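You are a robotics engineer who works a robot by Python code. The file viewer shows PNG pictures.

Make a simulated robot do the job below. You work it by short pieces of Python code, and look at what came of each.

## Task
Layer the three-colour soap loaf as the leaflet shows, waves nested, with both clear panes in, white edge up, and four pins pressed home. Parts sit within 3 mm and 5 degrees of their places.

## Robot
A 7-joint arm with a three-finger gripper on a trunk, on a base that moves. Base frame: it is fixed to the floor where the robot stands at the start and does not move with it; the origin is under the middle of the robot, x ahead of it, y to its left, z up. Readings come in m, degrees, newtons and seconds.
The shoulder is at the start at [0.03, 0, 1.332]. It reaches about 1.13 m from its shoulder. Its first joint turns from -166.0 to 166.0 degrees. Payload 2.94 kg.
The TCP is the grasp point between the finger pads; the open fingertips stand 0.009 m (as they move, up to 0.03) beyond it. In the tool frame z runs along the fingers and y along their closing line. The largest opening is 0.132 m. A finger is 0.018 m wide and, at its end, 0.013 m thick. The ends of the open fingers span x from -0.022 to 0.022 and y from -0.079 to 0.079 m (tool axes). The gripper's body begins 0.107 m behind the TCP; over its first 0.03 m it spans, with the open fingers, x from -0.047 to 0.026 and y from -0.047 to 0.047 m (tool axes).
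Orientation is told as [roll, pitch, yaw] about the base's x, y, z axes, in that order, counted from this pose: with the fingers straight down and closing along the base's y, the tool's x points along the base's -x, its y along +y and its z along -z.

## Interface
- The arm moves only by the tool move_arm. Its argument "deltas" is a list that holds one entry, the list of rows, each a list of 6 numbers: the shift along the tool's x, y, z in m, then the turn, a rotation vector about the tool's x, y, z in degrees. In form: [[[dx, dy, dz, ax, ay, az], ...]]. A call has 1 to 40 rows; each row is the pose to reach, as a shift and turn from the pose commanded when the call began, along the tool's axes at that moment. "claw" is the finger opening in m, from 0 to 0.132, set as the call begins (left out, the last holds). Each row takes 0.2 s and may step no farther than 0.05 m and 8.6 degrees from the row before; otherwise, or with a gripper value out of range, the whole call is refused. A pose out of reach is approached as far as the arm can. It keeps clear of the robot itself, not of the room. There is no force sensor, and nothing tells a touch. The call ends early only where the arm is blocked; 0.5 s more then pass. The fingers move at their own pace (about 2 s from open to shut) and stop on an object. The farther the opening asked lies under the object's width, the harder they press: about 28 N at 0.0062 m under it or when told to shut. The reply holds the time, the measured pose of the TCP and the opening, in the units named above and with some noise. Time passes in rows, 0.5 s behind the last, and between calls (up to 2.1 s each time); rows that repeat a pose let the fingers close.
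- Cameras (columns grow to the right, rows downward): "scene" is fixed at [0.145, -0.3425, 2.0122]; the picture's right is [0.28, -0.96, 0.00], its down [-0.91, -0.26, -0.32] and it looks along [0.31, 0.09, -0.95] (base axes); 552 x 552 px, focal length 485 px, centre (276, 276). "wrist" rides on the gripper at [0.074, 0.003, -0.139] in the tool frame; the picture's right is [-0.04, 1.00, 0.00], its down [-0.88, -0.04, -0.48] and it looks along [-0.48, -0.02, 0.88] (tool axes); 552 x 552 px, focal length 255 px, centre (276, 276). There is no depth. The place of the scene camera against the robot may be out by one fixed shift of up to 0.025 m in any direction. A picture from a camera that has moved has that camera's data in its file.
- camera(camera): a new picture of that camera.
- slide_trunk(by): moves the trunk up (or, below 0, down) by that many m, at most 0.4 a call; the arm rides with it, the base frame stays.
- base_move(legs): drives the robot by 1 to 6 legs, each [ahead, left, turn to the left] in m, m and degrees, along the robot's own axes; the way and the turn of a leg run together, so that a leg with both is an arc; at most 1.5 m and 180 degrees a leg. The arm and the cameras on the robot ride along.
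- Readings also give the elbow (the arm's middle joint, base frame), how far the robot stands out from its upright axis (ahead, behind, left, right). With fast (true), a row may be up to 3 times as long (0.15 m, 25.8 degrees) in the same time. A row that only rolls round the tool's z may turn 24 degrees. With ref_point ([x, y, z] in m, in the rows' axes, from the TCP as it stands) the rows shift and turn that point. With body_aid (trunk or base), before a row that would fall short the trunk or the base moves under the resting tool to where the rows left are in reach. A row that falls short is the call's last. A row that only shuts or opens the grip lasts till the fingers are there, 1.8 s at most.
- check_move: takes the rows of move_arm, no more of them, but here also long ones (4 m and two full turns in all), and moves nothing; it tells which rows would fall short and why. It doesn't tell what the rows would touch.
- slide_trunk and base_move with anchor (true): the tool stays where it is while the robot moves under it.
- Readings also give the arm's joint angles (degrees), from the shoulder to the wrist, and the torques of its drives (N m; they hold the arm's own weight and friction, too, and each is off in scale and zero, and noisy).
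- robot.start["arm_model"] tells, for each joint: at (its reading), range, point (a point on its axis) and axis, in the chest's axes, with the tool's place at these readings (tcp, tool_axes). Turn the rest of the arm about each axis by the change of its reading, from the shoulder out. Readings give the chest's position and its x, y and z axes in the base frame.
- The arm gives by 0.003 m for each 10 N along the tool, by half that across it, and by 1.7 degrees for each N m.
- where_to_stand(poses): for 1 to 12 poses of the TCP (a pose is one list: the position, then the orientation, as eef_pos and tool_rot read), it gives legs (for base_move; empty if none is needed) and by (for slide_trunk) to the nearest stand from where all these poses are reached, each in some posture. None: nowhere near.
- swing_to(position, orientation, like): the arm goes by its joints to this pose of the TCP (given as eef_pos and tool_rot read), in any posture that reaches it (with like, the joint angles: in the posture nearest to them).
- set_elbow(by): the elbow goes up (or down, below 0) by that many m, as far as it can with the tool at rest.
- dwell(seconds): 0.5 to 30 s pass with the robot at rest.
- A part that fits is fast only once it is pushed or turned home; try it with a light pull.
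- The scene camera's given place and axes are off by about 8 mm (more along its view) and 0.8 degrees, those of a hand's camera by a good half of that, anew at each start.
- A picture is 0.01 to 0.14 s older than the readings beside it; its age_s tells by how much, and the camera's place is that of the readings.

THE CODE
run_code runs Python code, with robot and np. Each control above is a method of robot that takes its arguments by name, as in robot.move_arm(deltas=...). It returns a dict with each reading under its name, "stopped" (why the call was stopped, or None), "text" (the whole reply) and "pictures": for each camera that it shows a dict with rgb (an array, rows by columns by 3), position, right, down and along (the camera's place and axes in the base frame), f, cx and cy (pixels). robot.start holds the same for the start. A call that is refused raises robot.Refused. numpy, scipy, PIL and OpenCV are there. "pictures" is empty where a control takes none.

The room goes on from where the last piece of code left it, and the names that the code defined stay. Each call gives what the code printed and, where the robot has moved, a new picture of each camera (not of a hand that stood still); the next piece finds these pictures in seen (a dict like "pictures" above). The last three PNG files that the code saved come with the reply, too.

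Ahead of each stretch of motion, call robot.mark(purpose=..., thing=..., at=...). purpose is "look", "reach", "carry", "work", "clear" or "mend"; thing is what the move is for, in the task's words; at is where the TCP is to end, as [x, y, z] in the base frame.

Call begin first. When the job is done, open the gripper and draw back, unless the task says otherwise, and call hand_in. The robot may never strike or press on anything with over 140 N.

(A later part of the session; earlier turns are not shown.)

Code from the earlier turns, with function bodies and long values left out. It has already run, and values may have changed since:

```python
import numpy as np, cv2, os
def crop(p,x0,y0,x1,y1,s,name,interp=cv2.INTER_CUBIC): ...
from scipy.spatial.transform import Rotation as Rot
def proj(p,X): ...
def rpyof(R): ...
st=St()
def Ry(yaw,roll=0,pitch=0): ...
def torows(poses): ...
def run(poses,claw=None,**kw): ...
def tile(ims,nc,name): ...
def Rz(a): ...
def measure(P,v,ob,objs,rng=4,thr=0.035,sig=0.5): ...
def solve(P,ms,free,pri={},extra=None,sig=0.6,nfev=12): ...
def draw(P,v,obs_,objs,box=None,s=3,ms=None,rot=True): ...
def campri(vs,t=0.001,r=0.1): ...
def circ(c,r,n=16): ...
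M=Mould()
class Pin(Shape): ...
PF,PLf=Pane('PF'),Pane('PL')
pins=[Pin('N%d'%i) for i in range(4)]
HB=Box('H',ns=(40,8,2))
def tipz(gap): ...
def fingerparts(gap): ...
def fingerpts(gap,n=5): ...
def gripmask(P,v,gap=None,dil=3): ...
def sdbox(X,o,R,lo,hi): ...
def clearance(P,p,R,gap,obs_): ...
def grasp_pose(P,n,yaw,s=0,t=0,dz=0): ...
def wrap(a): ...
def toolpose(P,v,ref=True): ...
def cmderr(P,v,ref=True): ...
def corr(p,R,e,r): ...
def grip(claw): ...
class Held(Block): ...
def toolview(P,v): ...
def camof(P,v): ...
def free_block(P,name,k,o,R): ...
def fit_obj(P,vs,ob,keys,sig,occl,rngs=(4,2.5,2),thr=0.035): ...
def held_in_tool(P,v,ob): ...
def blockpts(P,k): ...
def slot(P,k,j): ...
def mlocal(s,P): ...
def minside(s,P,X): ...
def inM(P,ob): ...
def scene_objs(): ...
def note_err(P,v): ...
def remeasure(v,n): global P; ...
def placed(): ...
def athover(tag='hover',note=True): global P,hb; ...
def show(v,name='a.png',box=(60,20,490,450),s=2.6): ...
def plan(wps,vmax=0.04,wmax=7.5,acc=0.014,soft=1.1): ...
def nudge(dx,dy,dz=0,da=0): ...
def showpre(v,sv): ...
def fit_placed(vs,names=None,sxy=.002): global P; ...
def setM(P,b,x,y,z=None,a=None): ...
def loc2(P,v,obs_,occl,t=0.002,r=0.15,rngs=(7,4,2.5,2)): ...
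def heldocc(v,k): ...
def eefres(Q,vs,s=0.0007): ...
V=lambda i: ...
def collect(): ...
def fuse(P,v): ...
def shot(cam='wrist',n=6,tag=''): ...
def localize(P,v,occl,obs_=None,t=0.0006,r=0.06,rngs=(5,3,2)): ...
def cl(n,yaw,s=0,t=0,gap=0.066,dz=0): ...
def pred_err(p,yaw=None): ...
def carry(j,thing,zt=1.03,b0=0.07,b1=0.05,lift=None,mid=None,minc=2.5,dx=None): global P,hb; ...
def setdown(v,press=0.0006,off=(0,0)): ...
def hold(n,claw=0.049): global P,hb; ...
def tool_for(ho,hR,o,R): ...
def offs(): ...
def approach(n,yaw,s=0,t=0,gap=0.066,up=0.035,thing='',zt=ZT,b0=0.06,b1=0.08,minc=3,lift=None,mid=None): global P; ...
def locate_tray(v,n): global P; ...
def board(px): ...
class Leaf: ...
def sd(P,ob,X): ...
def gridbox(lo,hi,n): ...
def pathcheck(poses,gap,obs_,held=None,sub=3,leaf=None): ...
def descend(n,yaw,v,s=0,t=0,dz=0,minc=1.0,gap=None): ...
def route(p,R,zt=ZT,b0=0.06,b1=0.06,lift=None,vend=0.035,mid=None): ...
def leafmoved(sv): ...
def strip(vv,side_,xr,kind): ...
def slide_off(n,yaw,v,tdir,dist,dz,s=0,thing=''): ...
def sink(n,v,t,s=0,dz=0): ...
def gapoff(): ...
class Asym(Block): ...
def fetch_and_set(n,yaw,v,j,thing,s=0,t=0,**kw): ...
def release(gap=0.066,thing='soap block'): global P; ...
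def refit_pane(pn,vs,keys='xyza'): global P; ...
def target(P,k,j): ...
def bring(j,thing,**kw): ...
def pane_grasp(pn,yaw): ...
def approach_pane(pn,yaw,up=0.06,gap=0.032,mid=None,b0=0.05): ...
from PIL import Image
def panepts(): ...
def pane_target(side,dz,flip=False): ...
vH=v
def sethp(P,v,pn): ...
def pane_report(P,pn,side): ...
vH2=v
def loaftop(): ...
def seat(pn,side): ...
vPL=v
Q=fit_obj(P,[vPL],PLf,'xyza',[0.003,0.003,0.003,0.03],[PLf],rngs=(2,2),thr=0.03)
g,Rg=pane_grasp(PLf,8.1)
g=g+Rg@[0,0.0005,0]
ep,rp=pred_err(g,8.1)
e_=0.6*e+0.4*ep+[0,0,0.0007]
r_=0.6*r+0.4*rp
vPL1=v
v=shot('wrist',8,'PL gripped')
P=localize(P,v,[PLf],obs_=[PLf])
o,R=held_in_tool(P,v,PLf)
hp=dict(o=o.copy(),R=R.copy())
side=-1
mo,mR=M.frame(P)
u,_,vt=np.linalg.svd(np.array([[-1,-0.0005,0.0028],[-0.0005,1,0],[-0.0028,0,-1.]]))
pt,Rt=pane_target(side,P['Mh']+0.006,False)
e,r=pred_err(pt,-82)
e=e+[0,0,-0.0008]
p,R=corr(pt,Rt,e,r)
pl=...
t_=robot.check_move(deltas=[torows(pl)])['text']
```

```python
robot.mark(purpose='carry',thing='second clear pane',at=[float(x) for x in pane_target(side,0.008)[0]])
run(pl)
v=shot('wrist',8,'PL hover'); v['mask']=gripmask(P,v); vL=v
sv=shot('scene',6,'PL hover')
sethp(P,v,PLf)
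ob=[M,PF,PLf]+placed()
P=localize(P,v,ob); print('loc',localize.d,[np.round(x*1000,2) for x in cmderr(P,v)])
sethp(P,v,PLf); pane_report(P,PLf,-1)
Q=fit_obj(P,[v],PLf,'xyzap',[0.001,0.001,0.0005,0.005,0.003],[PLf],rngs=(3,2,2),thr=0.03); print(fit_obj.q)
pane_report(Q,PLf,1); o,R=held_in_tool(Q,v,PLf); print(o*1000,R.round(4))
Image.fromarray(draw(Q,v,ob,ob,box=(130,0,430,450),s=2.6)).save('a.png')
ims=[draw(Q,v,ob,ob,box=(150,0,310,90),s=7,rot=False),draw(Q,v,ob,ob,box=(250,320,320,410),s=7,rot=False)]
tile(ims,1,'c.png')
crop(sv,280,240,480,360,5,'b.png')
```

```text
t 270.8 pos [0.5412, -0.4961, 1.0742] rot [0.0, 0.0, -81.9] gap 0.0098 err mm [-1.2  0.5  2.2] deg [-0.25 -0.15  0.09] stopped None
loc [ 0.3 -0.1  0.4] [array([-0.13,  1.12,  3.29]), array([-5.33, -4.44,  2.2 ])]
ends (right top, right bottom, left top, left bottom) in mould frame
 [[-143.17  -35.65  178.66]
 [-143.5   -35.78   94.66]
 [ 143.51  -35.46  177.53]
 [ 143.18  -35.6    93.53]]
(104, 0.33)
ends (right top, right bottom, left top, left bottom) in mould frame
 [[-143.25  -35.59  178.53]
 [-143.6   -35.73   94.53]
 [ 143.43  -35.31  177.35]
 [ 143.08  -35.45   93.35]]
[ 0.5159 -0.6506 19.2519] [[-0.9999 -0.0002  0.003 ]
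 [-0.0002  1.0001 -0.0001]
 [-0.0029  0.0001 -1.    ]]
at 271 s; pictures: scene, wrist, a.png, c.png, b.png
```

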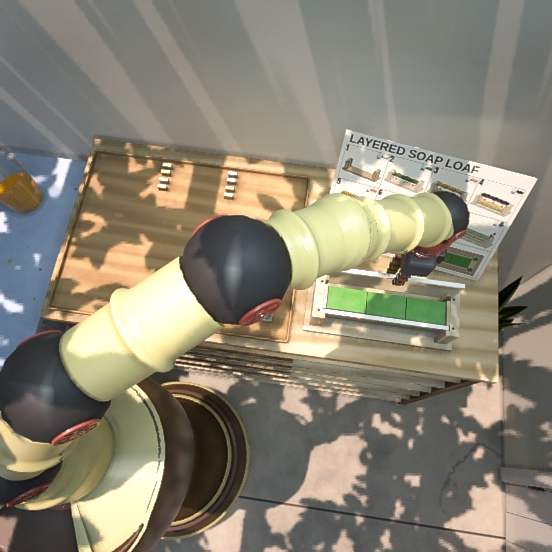

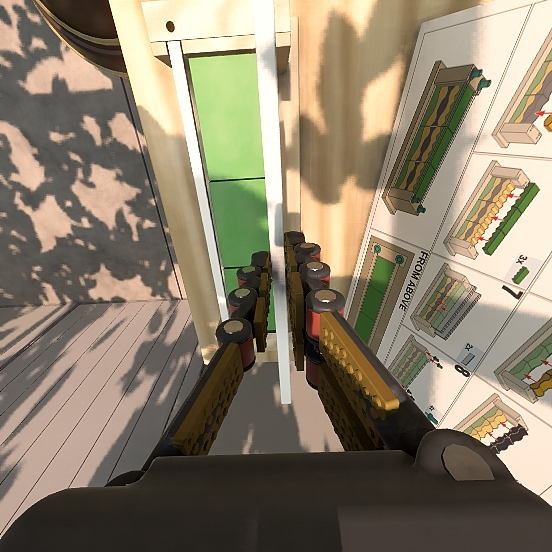

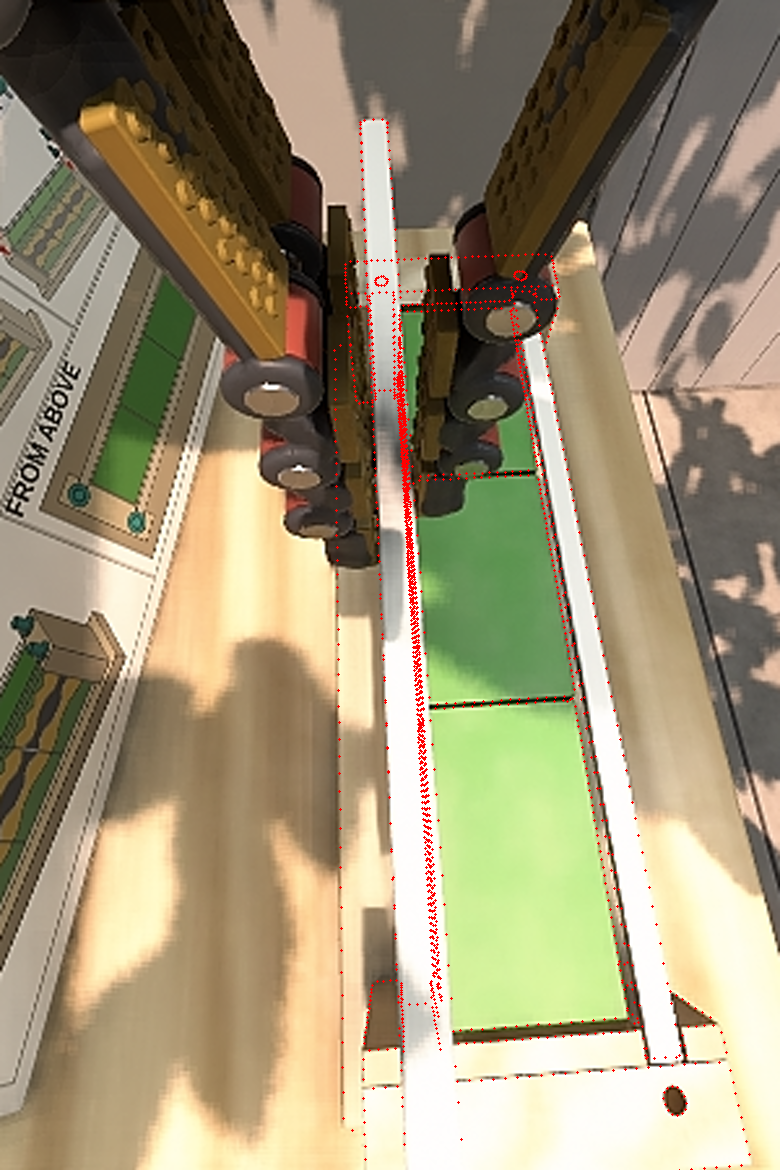

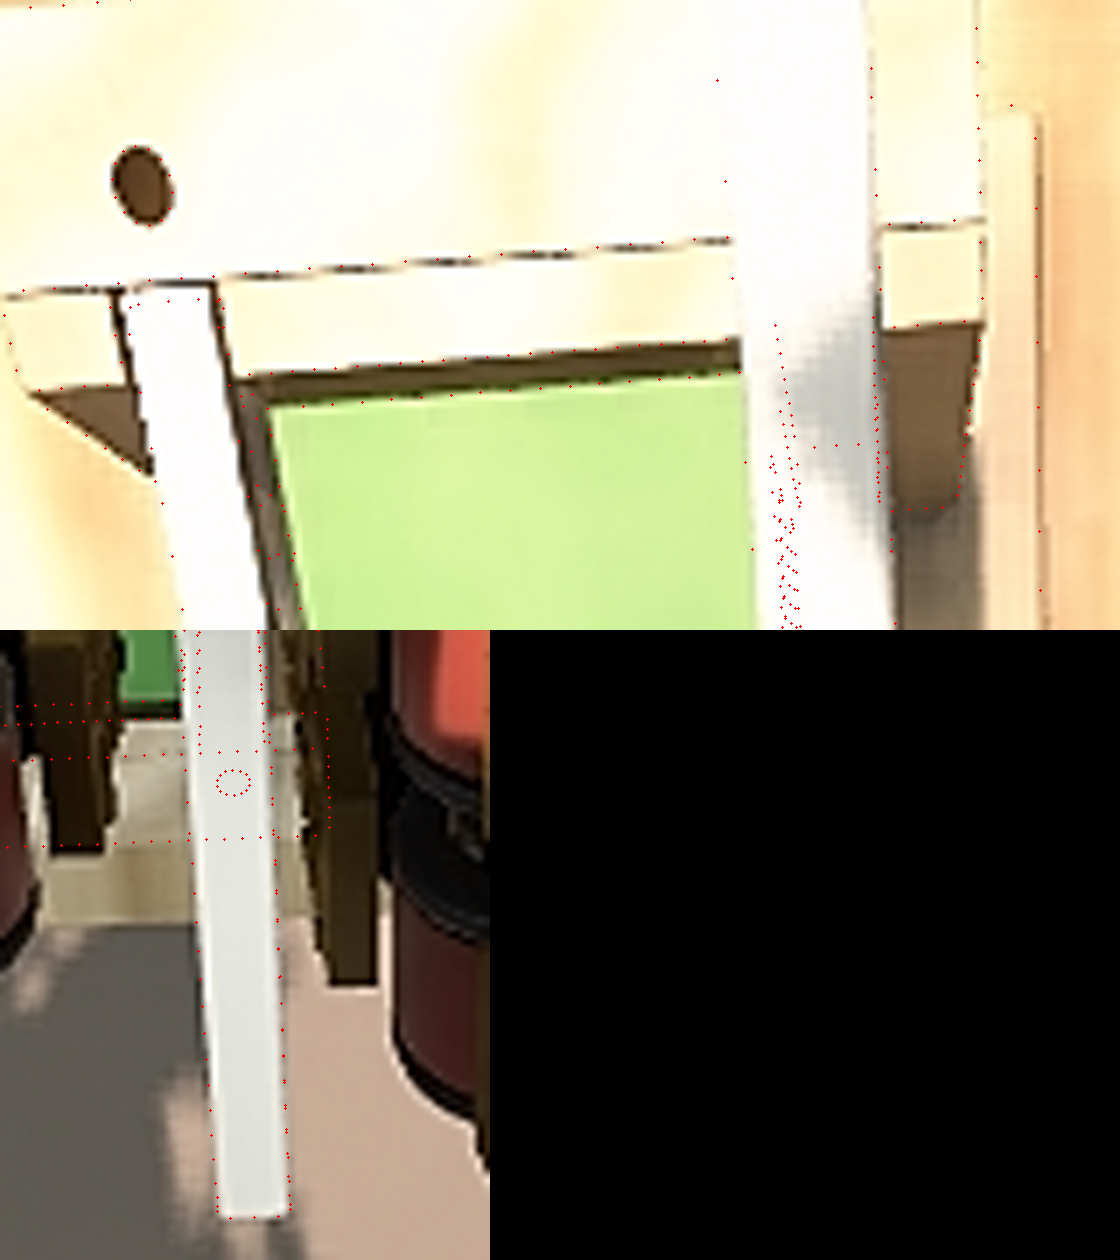

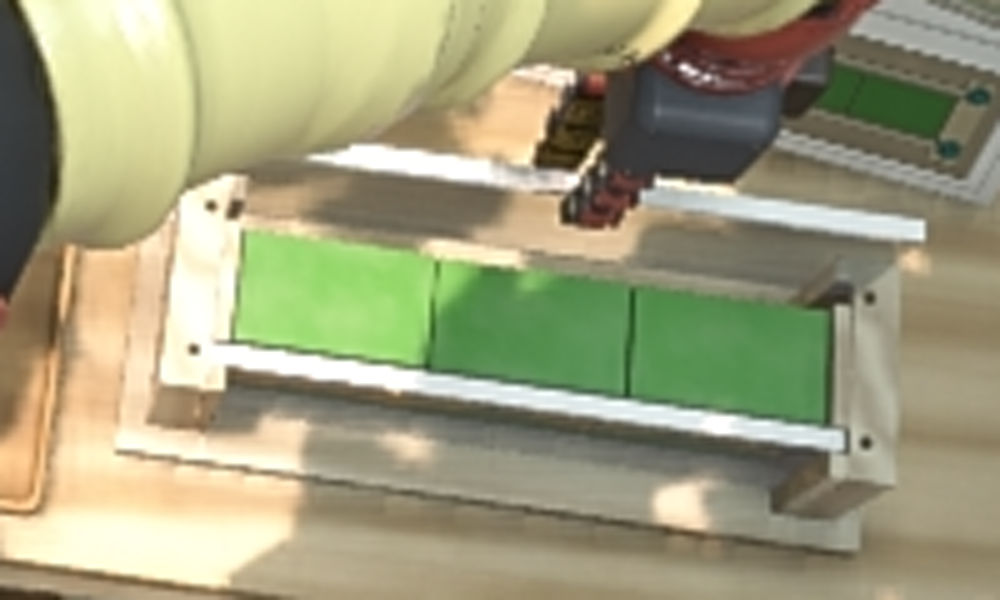

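```python
hp['o']=np.array([0.00055,-0.00062,0.0192])
d=mR@[0.0004,0.00075,0]
dR=Rot.from_rotvec(-0.002*mR[:,1]).as_matrix(); print((dR@mR[:,0])[2])
R1=Rz(np.radians(-0.04))@dR@st.R
p1=st.p+d+[0,0,-0.004]; p2=st.p+d+[0,0,-0.0115]
pl=[(st.p+0.7*d+[0,0,-0.0018],R1),(p1,R1),(p1+[0,0,-0.0018],R1),(p1+[0,0,-0.0036],R1),(p1+[0,0,-0.0054],R1),(p1+[0,0,-0.0068],R1),(p2,R1)]
run(pl); print(vL['r']['joint torques'],st.last['joint torques'])
v=shot('wrist',8,'PL entered'); v['mask']=gripmask(P,v); vL2=v
sethp(P,v,PLf)
P=localize(P,v,ob); print('loc',localize.d,[np.round(x*1000,2) for x in cmderr(P,v)])
sethp(P,v,PLf); pane_report(P,PLf,1)
Q=fit_obj(P,[v],PLf,'xyzap',[0.001,0.001,0.0005,0.005,0.01],[PLf],rngs=(4,2,2),thr=0.03); print(fit_obj.q)
pane_report(Q,PLf,1); o,R=held_in_tool(Q,v,PLf); print(o*1000,R.round(4))
ims=[draw(Q,v,ob,ob,box=(150,0,310,90),s=7,rot=False),draw(Q,v,ob,ob,box=(250,320,320,410),s=7,rot=False)]
tile(ims,1,'a.png')
sv=shot('scene',6,'PL entered'); crop(sv,280,240,480,360,5,'b.png')
```

```text
0.0019999986666669324
t 272.4 pos [0.5398, -0.4962, 1.0626] rot [-0.1, 0.2, -81.9] gap 0.0098 err mm [-1.8  0.1  2.1] deg [-0.18 -0.04  0.13] stopped None
[-0.61, -29.25, -30.53, -17.92, 0.18, 0.25, -0.03] [-0.64, -30.34, -30.13, -16.64, -0.01, 0.18, -0.07]
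loc [0.1 0.4 0.4] [array([-0.4 ,  0.13,  3.04]), array([-3.22, -3.9 ,  3.11])]
ends (right top, right bottom, left top, left bottom) in mould frame
 [[-143.68  -34.45  166.21]
 [-143.67  -34.56   82.21]
 [ 143.    -34.2   166.27]
 [ 143.02  -34.32   82.27]]
(104, 0.31)
ends (right top, right bottom, left top, left bottom) in mould frame
 [[-143.7   -34.54  166.16]
 [-143.76  -34.66   82.16]
 [ 142.99  -34.1   165.95]
 [ 142.92  -34.21   81.95]]
[ 0.5373 -0.6241 19.3862] [[-1.      0.0002  0.0037]
 [ 0.0001  1.0001 -0.    ]
 [-0.0038  0.     -1.    ]]
at 272 s; pictures: scene, wrist, a.png, b.png
```

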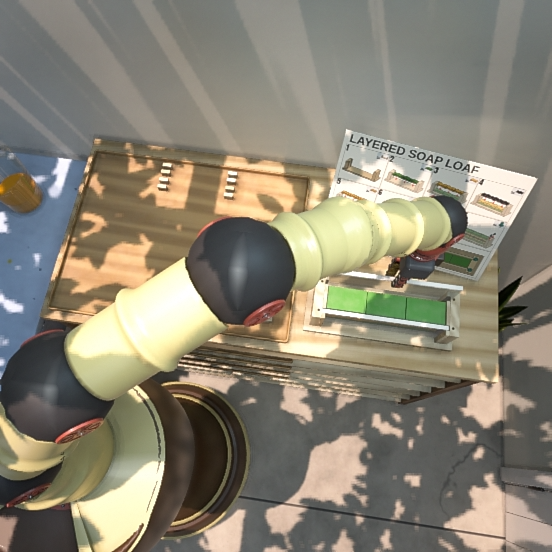

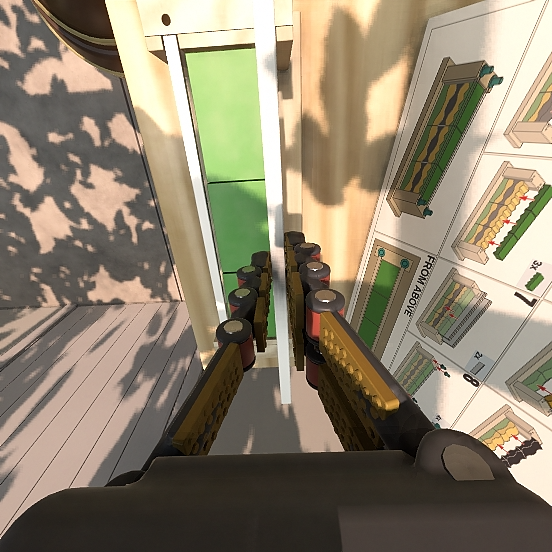

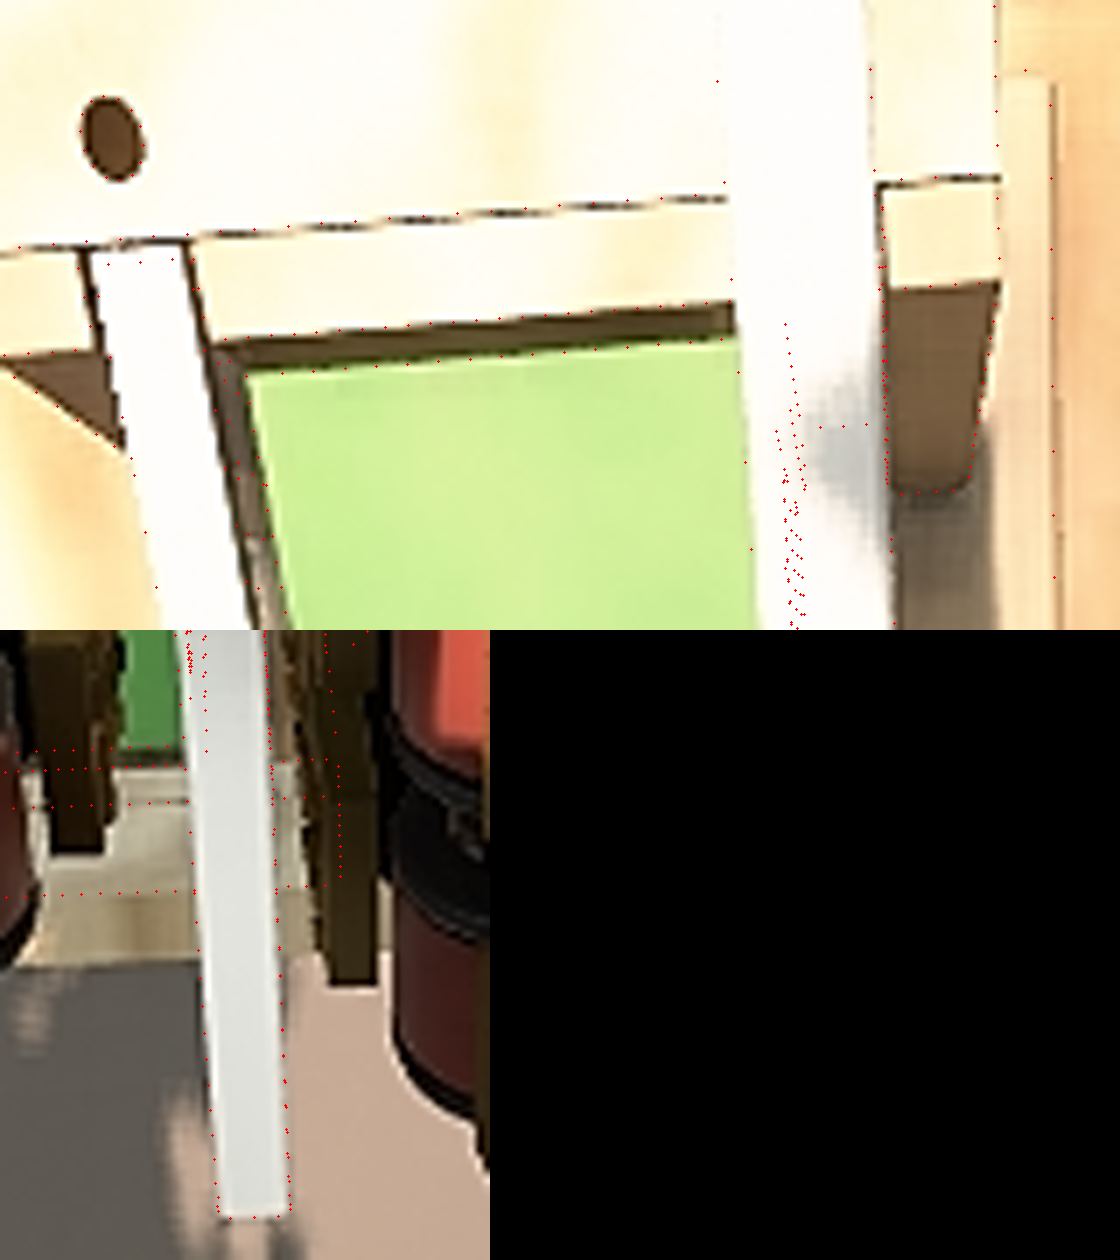

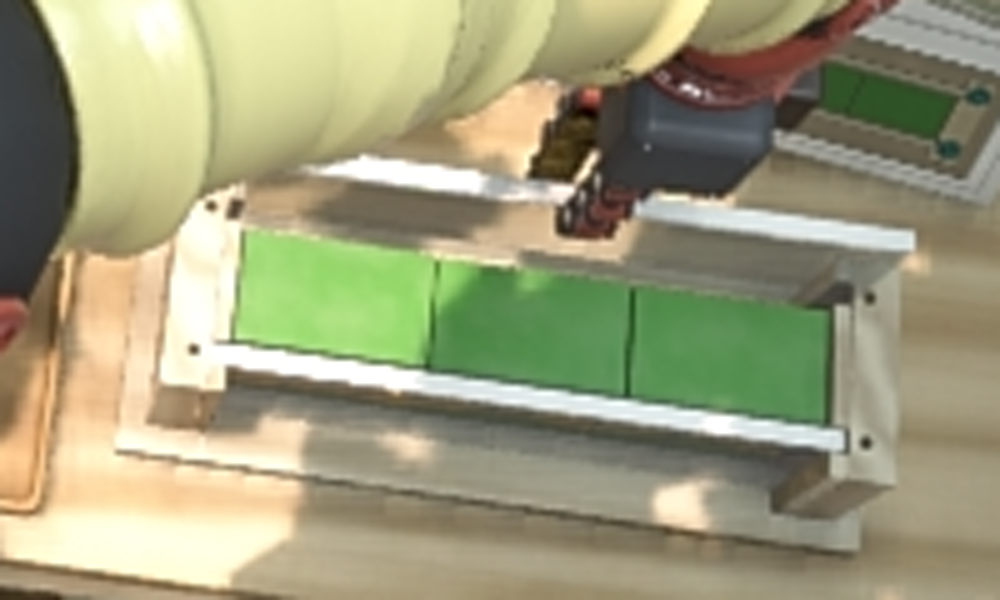

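```python
tp,tR=toolpose(P,vL2)
zt=loaftop()+0.0018+tipz(0.0097); print(tp,zt)
d=mR@[0.0001,-0.0001,0]
p1=st.p+d; p1[2]=st.p[2]-(tp[2]-zt)
R1=Rz(np.radians(-0.05))@st.R
pl=plan([(np.r_[p1[:2],st.p[2]-0.012],R1,0.004,0.006),(p1,R1,0,0.010)],acc=0.004,soft=0.8); print(len(pl),pathcheck(pl,0.0097,[PF]+placed()[-3:]))
run(pl)
print(st.last['joint torques'])
v=shot('wrist',8,'PL down'); v['mask']=gripmask(P,v); vL3=v
sethp(P,v,PLf)
P=localize(P,v,ob); print('loc',localize.d,[np.round(x*1000,2) for x in cmderr(P,v)],toolpose(P,v)[0])
sethp(P,v,PLf); pane_report(P,PLf,1)
Image.fromarray(draw(P,v,ob,ob,box=(110,0,410,450),s=2.6)).save('a.png')
```

```text
[ 0.5412 -0.4962  1.0635] 0.9901100680775927
leaflet clearance (138.2, 'leaflet', 10)
11 [(1.2, 'G5am', 10), (26.9, 'G5bm', 10), (27.3, 'G5cm', 10), (45.3, 'PF', 10)]
t 275.0 pos [0.5406, -0.496, 0.9889] rot [0.0, 0.2, -81.9] gap 0.0098 err mm [-1.1  0.2  1.8] deg [-0.17 -0.14  0.18] stopped None
[-1.05, -30.74, -30.24, -15.9, -0.01, 0.2, -0.08]
loc [-0.4 -0.   0. ] [array([-0.53,  0.26,  2.33]), array([-3.64, -6.02,  3.91])] [ 0.5412 -0.496   0.9894]
ends (right top, right bottom, left top, left bottom) in mould frame
 [[-143.46  -34.48   92.19]
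 [-143.5   -34.77    8.19]
 [ 143.23  -34.23   92.05]
 [ 143.18  -34.52    8.05]]
at 275 s; pictures: scene, wrist, a.png
```

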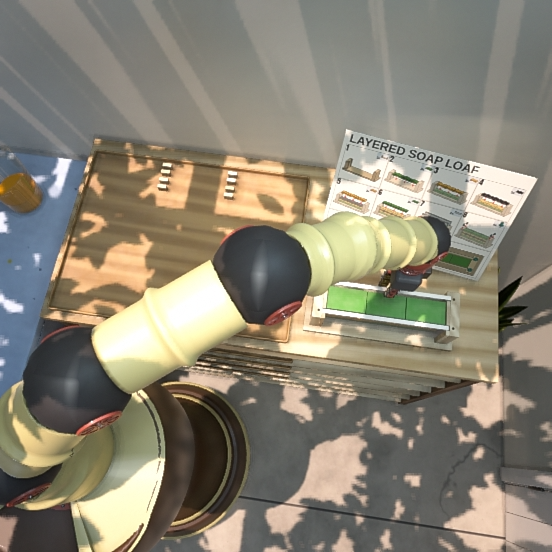

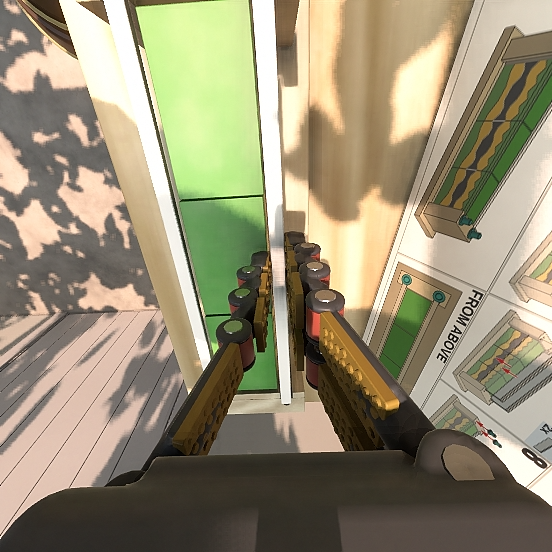

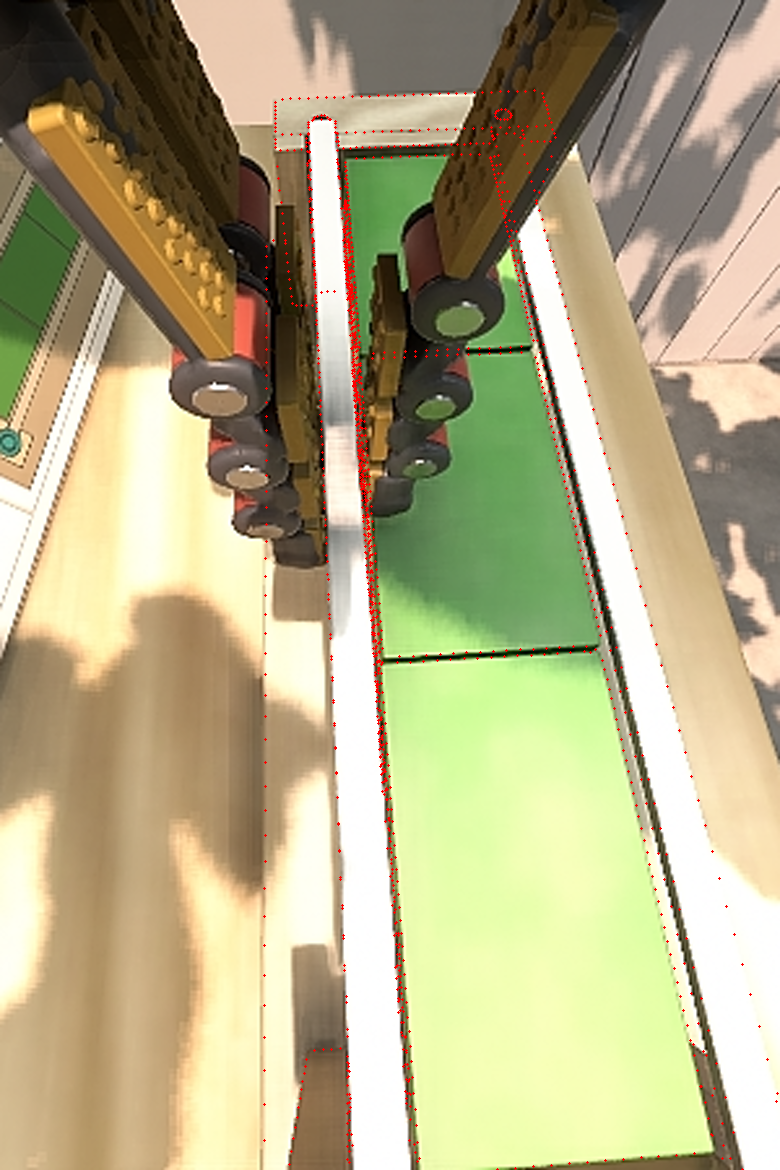

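```python
note_err(P,vL3)
robot.mark(purpose='clear',thing='second clear pane',at=[float(x) for x in st.p+[0,0,0.05]])
grip(0.0155)
v=shot('wrist',8,'PL released'); v['mask']=gripmask(P,v); vL4=v
seat(PLf,-1)
P=localize(P,v,ob); print('loc',localize.d,[np.round(x*1000,2) for x in cmderr(P,v)],toolpose(P,v)[0])
tile([draw(P,v,ob,ob,box=(240,350,320,430),s=7,rot=False),draw(P,v,[],ob,box=(240,350,320,430),s=7,rot=False)],2,'c.png')
sv=shot('scene',6,'PL released'); crop(sv,280,240,480,360,5,'b.png')
```

```text
t 275.9 pos [0.5407, -0.496, 0.9889] rot [-0.2, 0.2, -81.9] gap 0.0154 err mm [-1.   0.2  1.8] deg [-0.2   0.06  0.18] stopped None
loc [-0.2  0.   0. ] [array([-0.25,  0.37,  2.33]), array([-2.78, -4.25,  4.17])] [ 0.5415 -0.4959  0.9894]
at 276 s; pictures: scene, wrist, c.png, b.png
```

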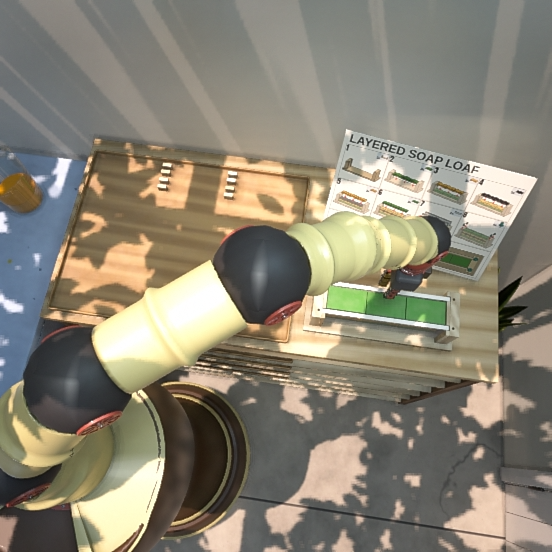

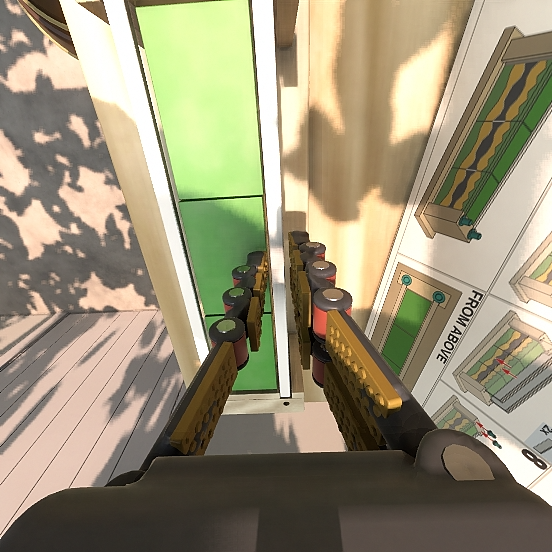

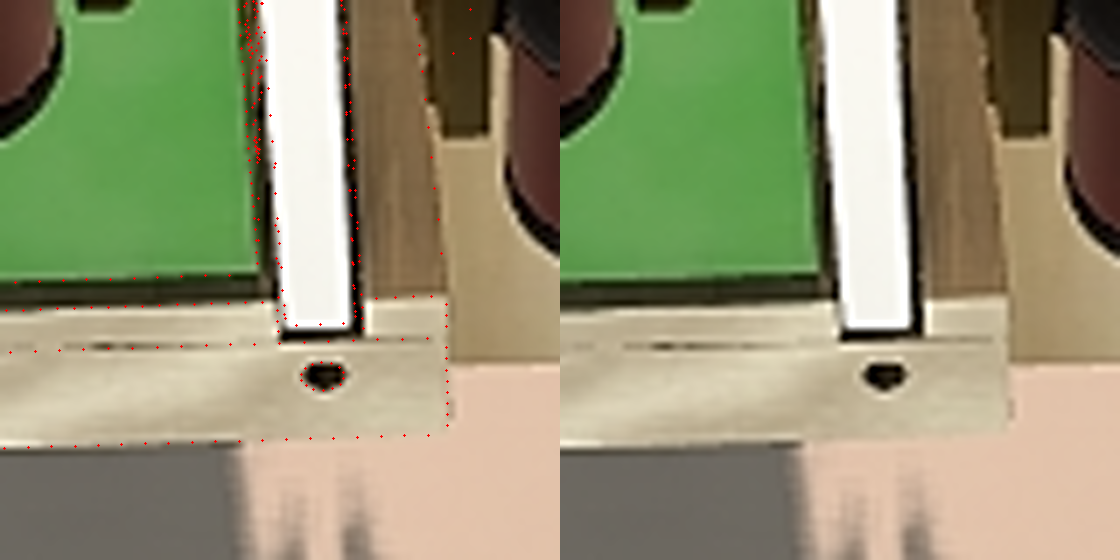

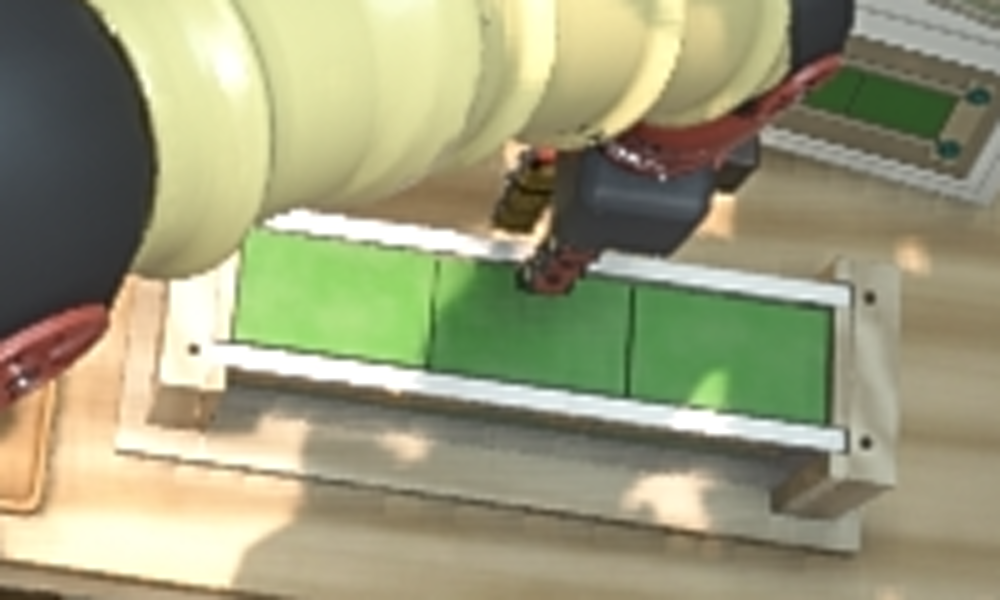

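```python
def z(v,box,s): 
    x0,y0,x1,y1=box; return cv2.resize(v['rgb'][y0:y1,x0:x1],None,fx=s,fy=s,interpolation=cv2.INTER_CUBIC)
tile([z(vH,(430,320,530,440),6),z(vH2,(440,320,540,440),6)],2,'a.png')
tile([z(vL4,(400,160,520,250),6),z(vL4,(430,390,550,470),6)],1,'b.png')
print([(v['idx'],v['tag']) for v in st.views if v['cam']=='wrist'][:14])
```

```text
[(0, 'start'), (2, 'way1'), (4, 'way2'), (6, 'pre G1a'), (8, 'down G1a'), (9, 'held G1a'), (10, 'hover G1a'), (12, 'set G1a'), (13, 'rel G1a'), (14, 'pre G1c'), (16, 'held G1c'), (17, 'hover G1c'), (18, 'set G1c'), (19, 'nudge G1c')]
at 276 s; pictures: a.png, b.png
```

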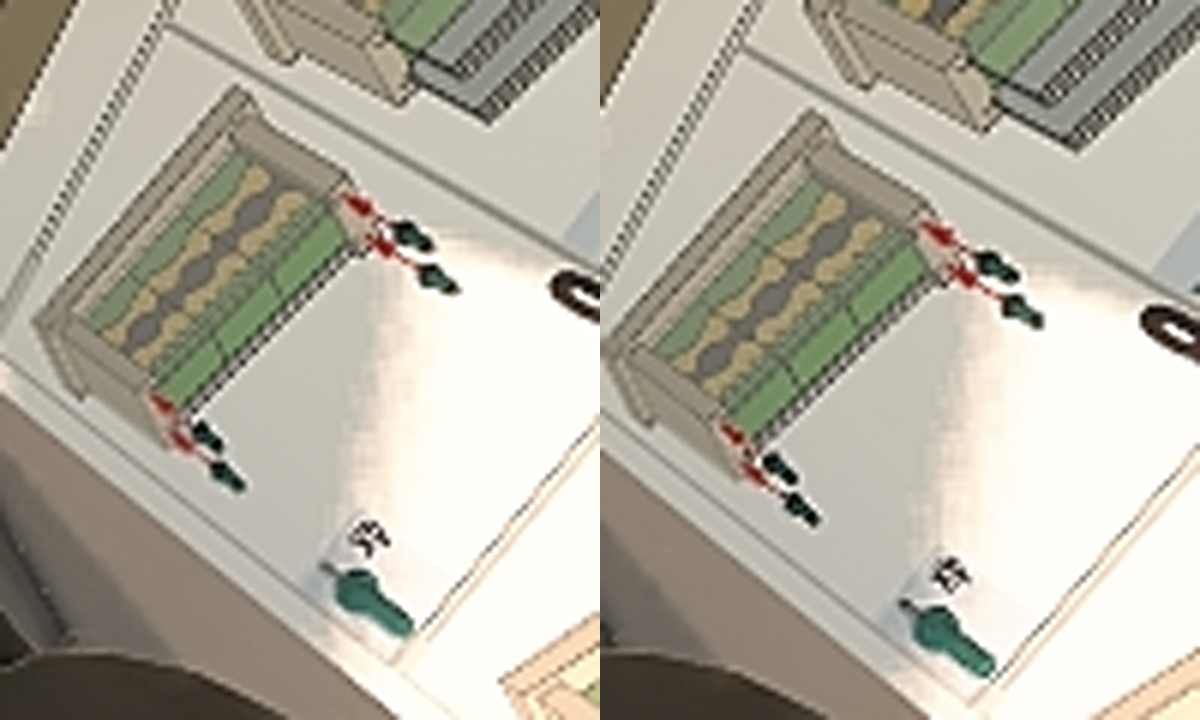

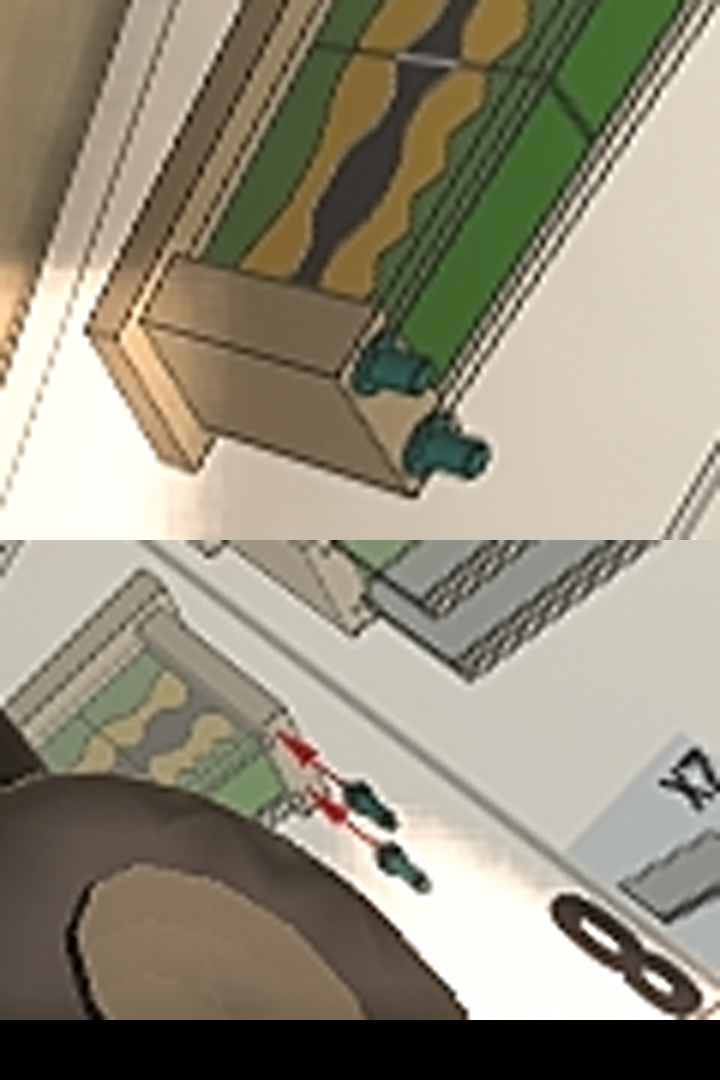

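```python
n=pins[3]; o=n.frame(P)[0]
g=np.r_[o[:2],0.8795+0.0035+tipz(0.012)]; Rg=Ry(-82)
p,Rc_=corr(g+[0,0,0.035],Rg,*pred_err(g,-82))
pl=plan([(np.r_[st.p[:2],1.025],st.R,0.025),(np.r_[p[:2],1.022],Rc_,0.05),(p,Rc_,0,0.035)],vmax=0.046,wmax=8)
print(len(pl),pathcheck(pl,0.0155,scene_objs()),pathcheck(pl[2:],0.03,[M]+pins))
t_=robot.check_move(deltas=[torows(pl)])['text']; print(t_); assert t_.startswith('every')
print(np.array([q[0] for q in pl]))
robot.mark(purpose='reach',thing='pin',at=[float(x) for x in g])
run(pl)
v=shot('wrist',8,'N3 pre'); v['mask']=gripmask(P,v); vN=v
sv=shot('scene',6,'N3 pre'); print(leafmoved(sv))
print([np.round(x*1000,2) for x in cmderr(P,v)])
Image.fromarray(draw(P,v,pins+[HB,M],pins+[HB,M],box=(200,0,360,330),s=3.5)).save('a.png')
crop(sv,280,240,480,360,5,'b.png')
```

```text
leaflet clearance (136.8, 'leaflet', 0)
leaflet clearance (139.5, 'leaflet', 0)
13 [(3.0, 'PL', 0), (3.4, 'G5am', 0), (17.9, 'Y4bm', 0), (20.3, 'N3', 12)] [(20.7, 'N3', 10), (26.4, 'N2', 10), (30.5, 'mould', 4), (64.2, 'N1', 10)]
every row is in reach
[[ 0.5417 -0.4962  0.9959]
 [ 0.5397 -0.4916  1.0174]
 [ 0.5259 -0.4603  1.0246]
 [ 0.5076 -0.4188  1.0241]
 [ 0.4892 -0.3771  1.0236]
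 [ 0.4708 -0.3355  1.0231]
 [ 0.4524 -0.2938  1.0226]
 [ 0.4353 -0.2549  1.0145]
 [ 0.4281 -0.2387  0.9837]
 [ 0.4278 -0.238   0.9602]
 [ 0.4278 -0.238   0.9498]
 [ 0.4278 -0.238   0.9462]
 [ 0.4278 -0.238   0.9449]]
t 278.9 pos [0.4246, -0.2377, 0.9473] rot [0.0, 0.1, -81.9] gap 0.0154 err mm [-3.2  0.3  2.4] deg [-0.03 -0.06  0.14] stopped None
(array([ 0.01, -0.  ]), array([0., 0.]))
[array([-1.92,  0.33,  2.8 ]), array([-2.64, -5.32,  3.03])]
at 279 s; pictures: scene, wrist, a.png, b.png
```

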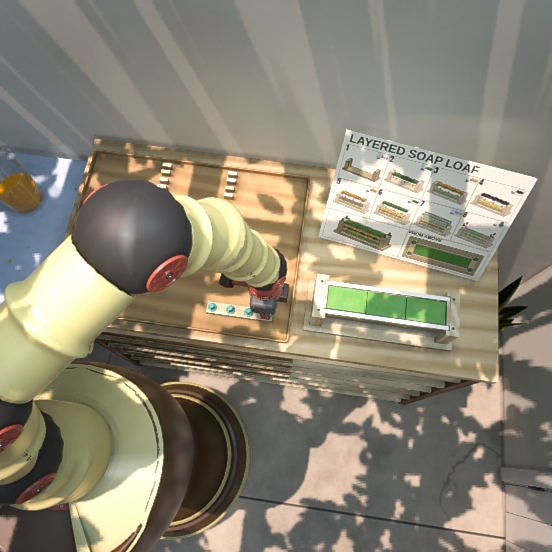

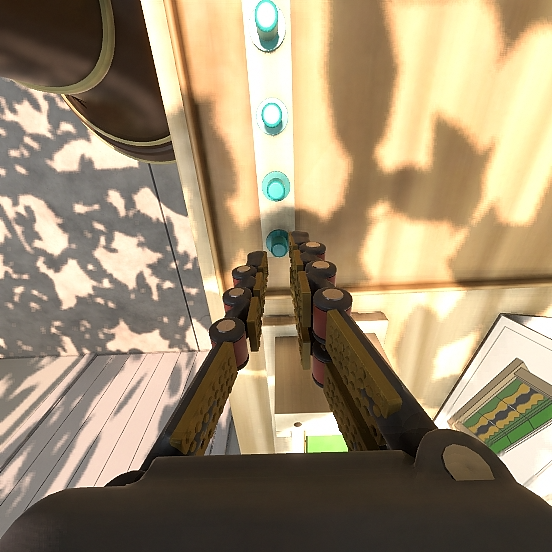

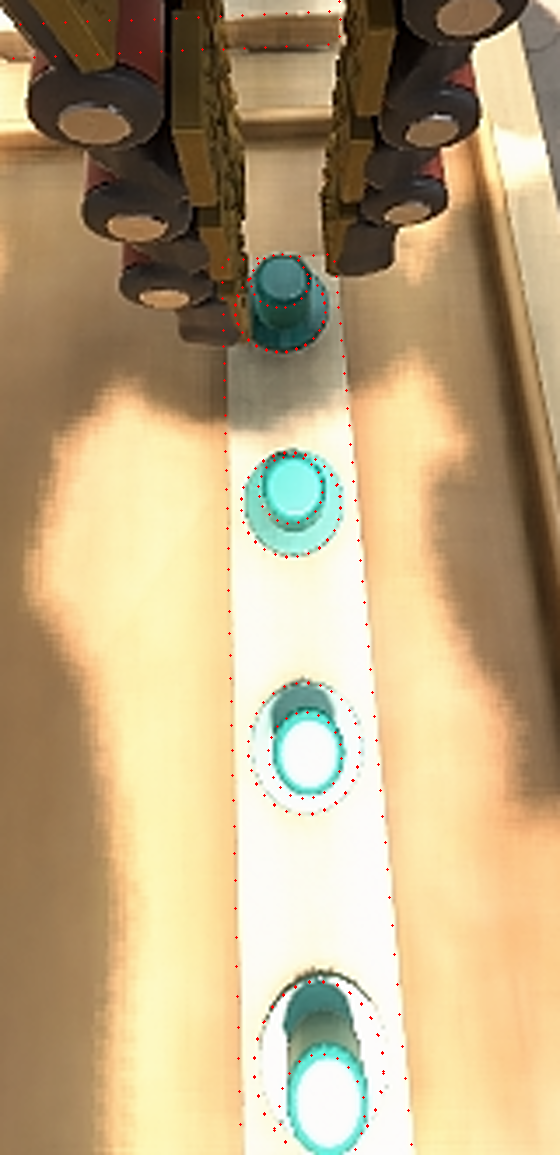

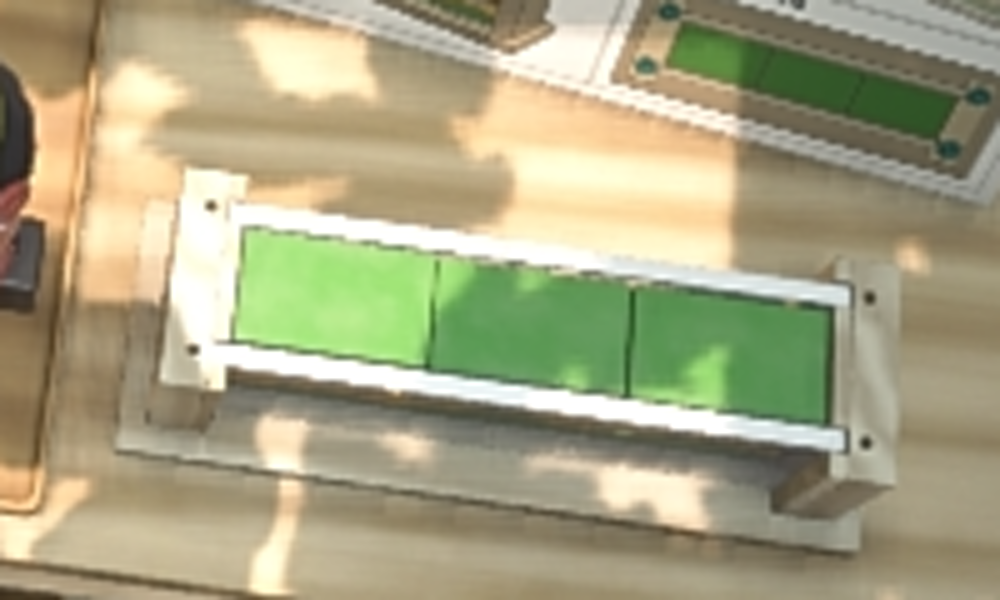

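```python
tile([z(vN,(248,220,308,270),10),z(vN,(246,160,306,210),10),z(vN,(242,90,302,140),10),z(vN,(238,0,298,56),10)],2,'a.png')
print({k:round(P[k],4) for k in P if k.startswith('H')})
print([c.__name__ for c in Pin.__mro__])
```

```text
{'Hx': np.float64(0.4171), 'Hy': np.float64(-0.1706), 'Ha': np.float64(1.7137), 'Hl': np.float64(0.163), 'Hw': np.float64(0.0281), 'Hh': np.float64(0.0133)}
['Pin', 'Shape', 'object']
at 279 s; pictures: a.png
```

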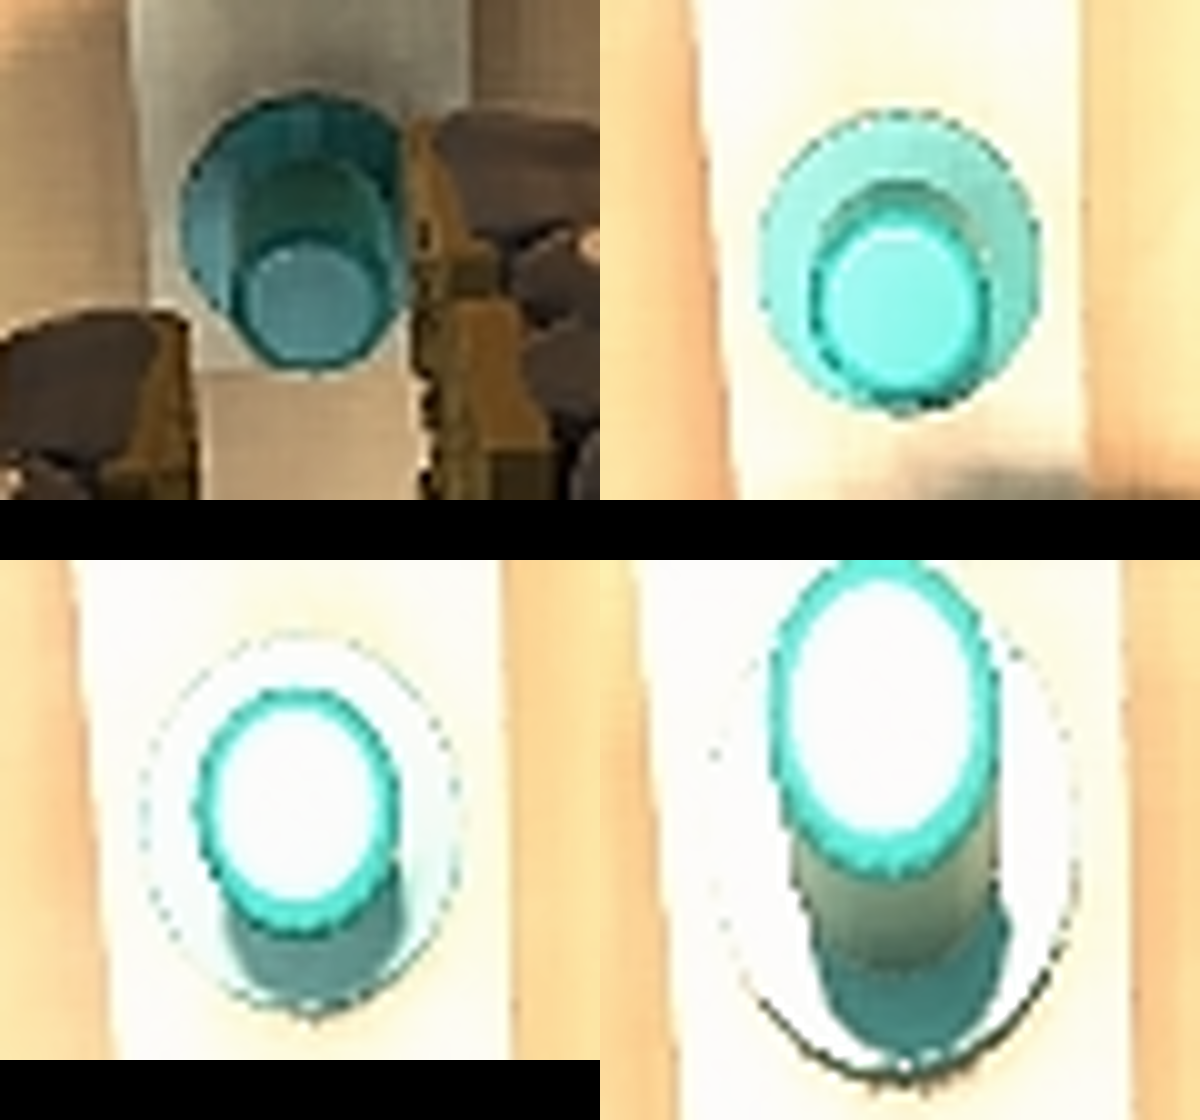

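```python
class Pin2(Pin):
    def frame(s,P):
        n=s.name; return np.array([P[n+'x'],P[n+'y'],P[n+'z']+P.get('Nz0',0)]),Rot.from_rotvec([P.get(n+'r',0),P.get(n+'p',0),0]).as_matrix()
    def local(s,P): return [circ((0,0,P['NH']),P['Nt'],24),circ((0,0,P['NH']-P['Nd']),P['Nr'],28),circ((0,0,P['Nc']),P['Ns'],24),circ((0,0,P['Nc']),P['NR'],40),circ((0,0,0),P['NR'],40)]
    def inside(s,P,X,m=0.00015):
        o,R=s.frame(P); Y=(X-o)@R; r=np.hypot(Y[...,0],Y[...,1]); z=Y[...,2]
        zc=P['NH']-P['Nd']
        rc=P['Nr']+(P['Nt']-P['Nr'])*np.clip((z-zc)/P['Nd'],0,1)
        return ((r<P['Ns']-m)&(z>0)&(z<zc))|((r<rc-m)&(z>zc-0.001)&(z<P['NH']-m))|((r<P['NR']-m)&(z>m)&(z<P['Nc']-m))
Pold=dict(P)
for n in pins: n.__class__=Pin2; P[n.name+'z']=0.8787
P.update(NH=0.0205,Nt=0.0052,Nd=0.0015,Nr=0.0066,Ns=0.006,Nc=0.0016,Nz0=0.)
cand=[]
for v in st.views:
    if v['cam']!='wrist': continue
    c=camof(P,v); X=np.array([n.frame(P)[0] for n in pins]); zc=(X-c['position'])@c['along']; uv=proj(c,X)
    ok=(zc>0.05)&(uv.min(1)>5)&(uv.max(1)<547)&(np.linalg.norm(X-c['position'],axis=1)<0.30)
    if ok.any(): cand.append((v['idx'],v['tag'],int(ok.sum()),np.round(np.linalg.norm(X-c['position'],axis=1).min(),3)))
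print(cand)
```

```text
[(14, 'pre G1c', 2, np.float64(0.263)), (16, 'held G1c', 3, np.float64(0.239)), (48, 'pre D3c', 4, np.float64(0.196)), (50, 'held D3c', 3, np.float64(0.163)), (68, 'pre Y4c', 2, np.float64(0.265)), (70, 'held Y4c', 2, np.float64(0.236)), (105, 'pre PF', 1, np.float64(0.297)), (108, 'PF at grasp open', 3, np.float64(0.241)), (109, 'PF gripped', 3, np.float64(0.241)), (129, 'N3 pre', 4, np.float64(0.205))]
at 279 s; pictures: none, as the robot has not moved
```

```python
vs=[st.views[i] for i in (48,50,68,70,108,109,129)]
for v in vs:
    if 'mask' not in v: v['mask']=gripmask(P,v)
tile([draw(P,v,pins,pins,s=None,rot=False) for v in (vs[0],vs[1])],2,'a.png')
```

```text
at 279 s; pictures: none, as the robot has not moved
```

```python
def vpri(v,t=0.0006,r=0.1):
    pri=campri([v],t,r)
    for k,x in zip('xyz',v.get('d0',(0,0,0))): pri['v%dt%s'%(v['idx'],k)]=(x,t)
    return pri
Q=dict(P)
pri={}
for v in vs: pri.update(vpri(v))
for k,s in dict(NH=0.003,Nt=0.001,Nd=0.001,Nr=0.001,Ns=0.001,Nc=0.001,NR=0.001,Nz0=0.0005).items(): pri[k]=(Q[k],s)
for n in pins:
    for k in'xy': pri[n.name+k]=(Q[n.name+k],0.001)
for k in('Hx','Hy','Hl','Hw','Hh'): pri[k]=(Q[k],0.0005)
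for rng in(2.5,1.5,1.25):
    ms=[m for v in vs for o in pins+[HB] for m in [measure(Q,v,o,pins+[HB],rng,thr=0.03)] if m]
    ms+=[m for m in [measure(Q,vN,M,[M]+placed(),2,thr=0.02)] if m]
    Q=solve(Q,ms,list(pri),pri,nfev=8)
print({k:round(Q[k]*1000,2) for k in Q if k[0] in'NH'})
print([np.round(x*1000,2) for x in cmderr(Q,vN)])
tile([draw(Q,vN,pins,pins,b,10,rot=False) for b in((248,220,308,270),(246,160,306,210),(242,90,302,140),(238,0,298,56))],2,'a.png')
Image.fromarray(draw(Q,vs[1],pins,pins,s=None,rot=False)).save('b.png')
Image.fromarray(draw(Q,vs[0],pins,pins,s=None,rot=False)).save('c.png')
```

```text
{'NH': np.float64(19.33), 'Nr': np.float64(6.48), 'NR': np.float64(11.05), 'Nc': np.float64(0.72), 'N0x': np.float64(407.38), 'N0y': np.float64(-103.95), 'N0z': 878.7, 'N1x': np.float64(413.78), 'N1y': np.float64(-148.6), 'N1z': 878.7, 'N2x': np.float64(420.11), 'N2y': np.float64(-193.1), 'N2z': 878.7, 'N3x': np.float64(426.46), 'N3y': np.float64(-237.81), 'N3z': 878.7, 'Hx': np.float64(416.94), 'Hy': np.float64(-170.64), 'Ha': np.float64(1713.73), 'Hl': np.float64(163.1), 'Hw': np.float64(28.05), 'Hh': np.float64(13.26), 'Nt': np.float64(5.02), 'Nd': np.float64(1.92), 'Ns': np.float64(6.05), 'Nz0': np.float64(0.71)}
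[array([-1.58,  0.33,  3.08]), array([-1.84, -6.17,  3.15])]
at 279 s; pictures: a.png, b.png, c.png
```

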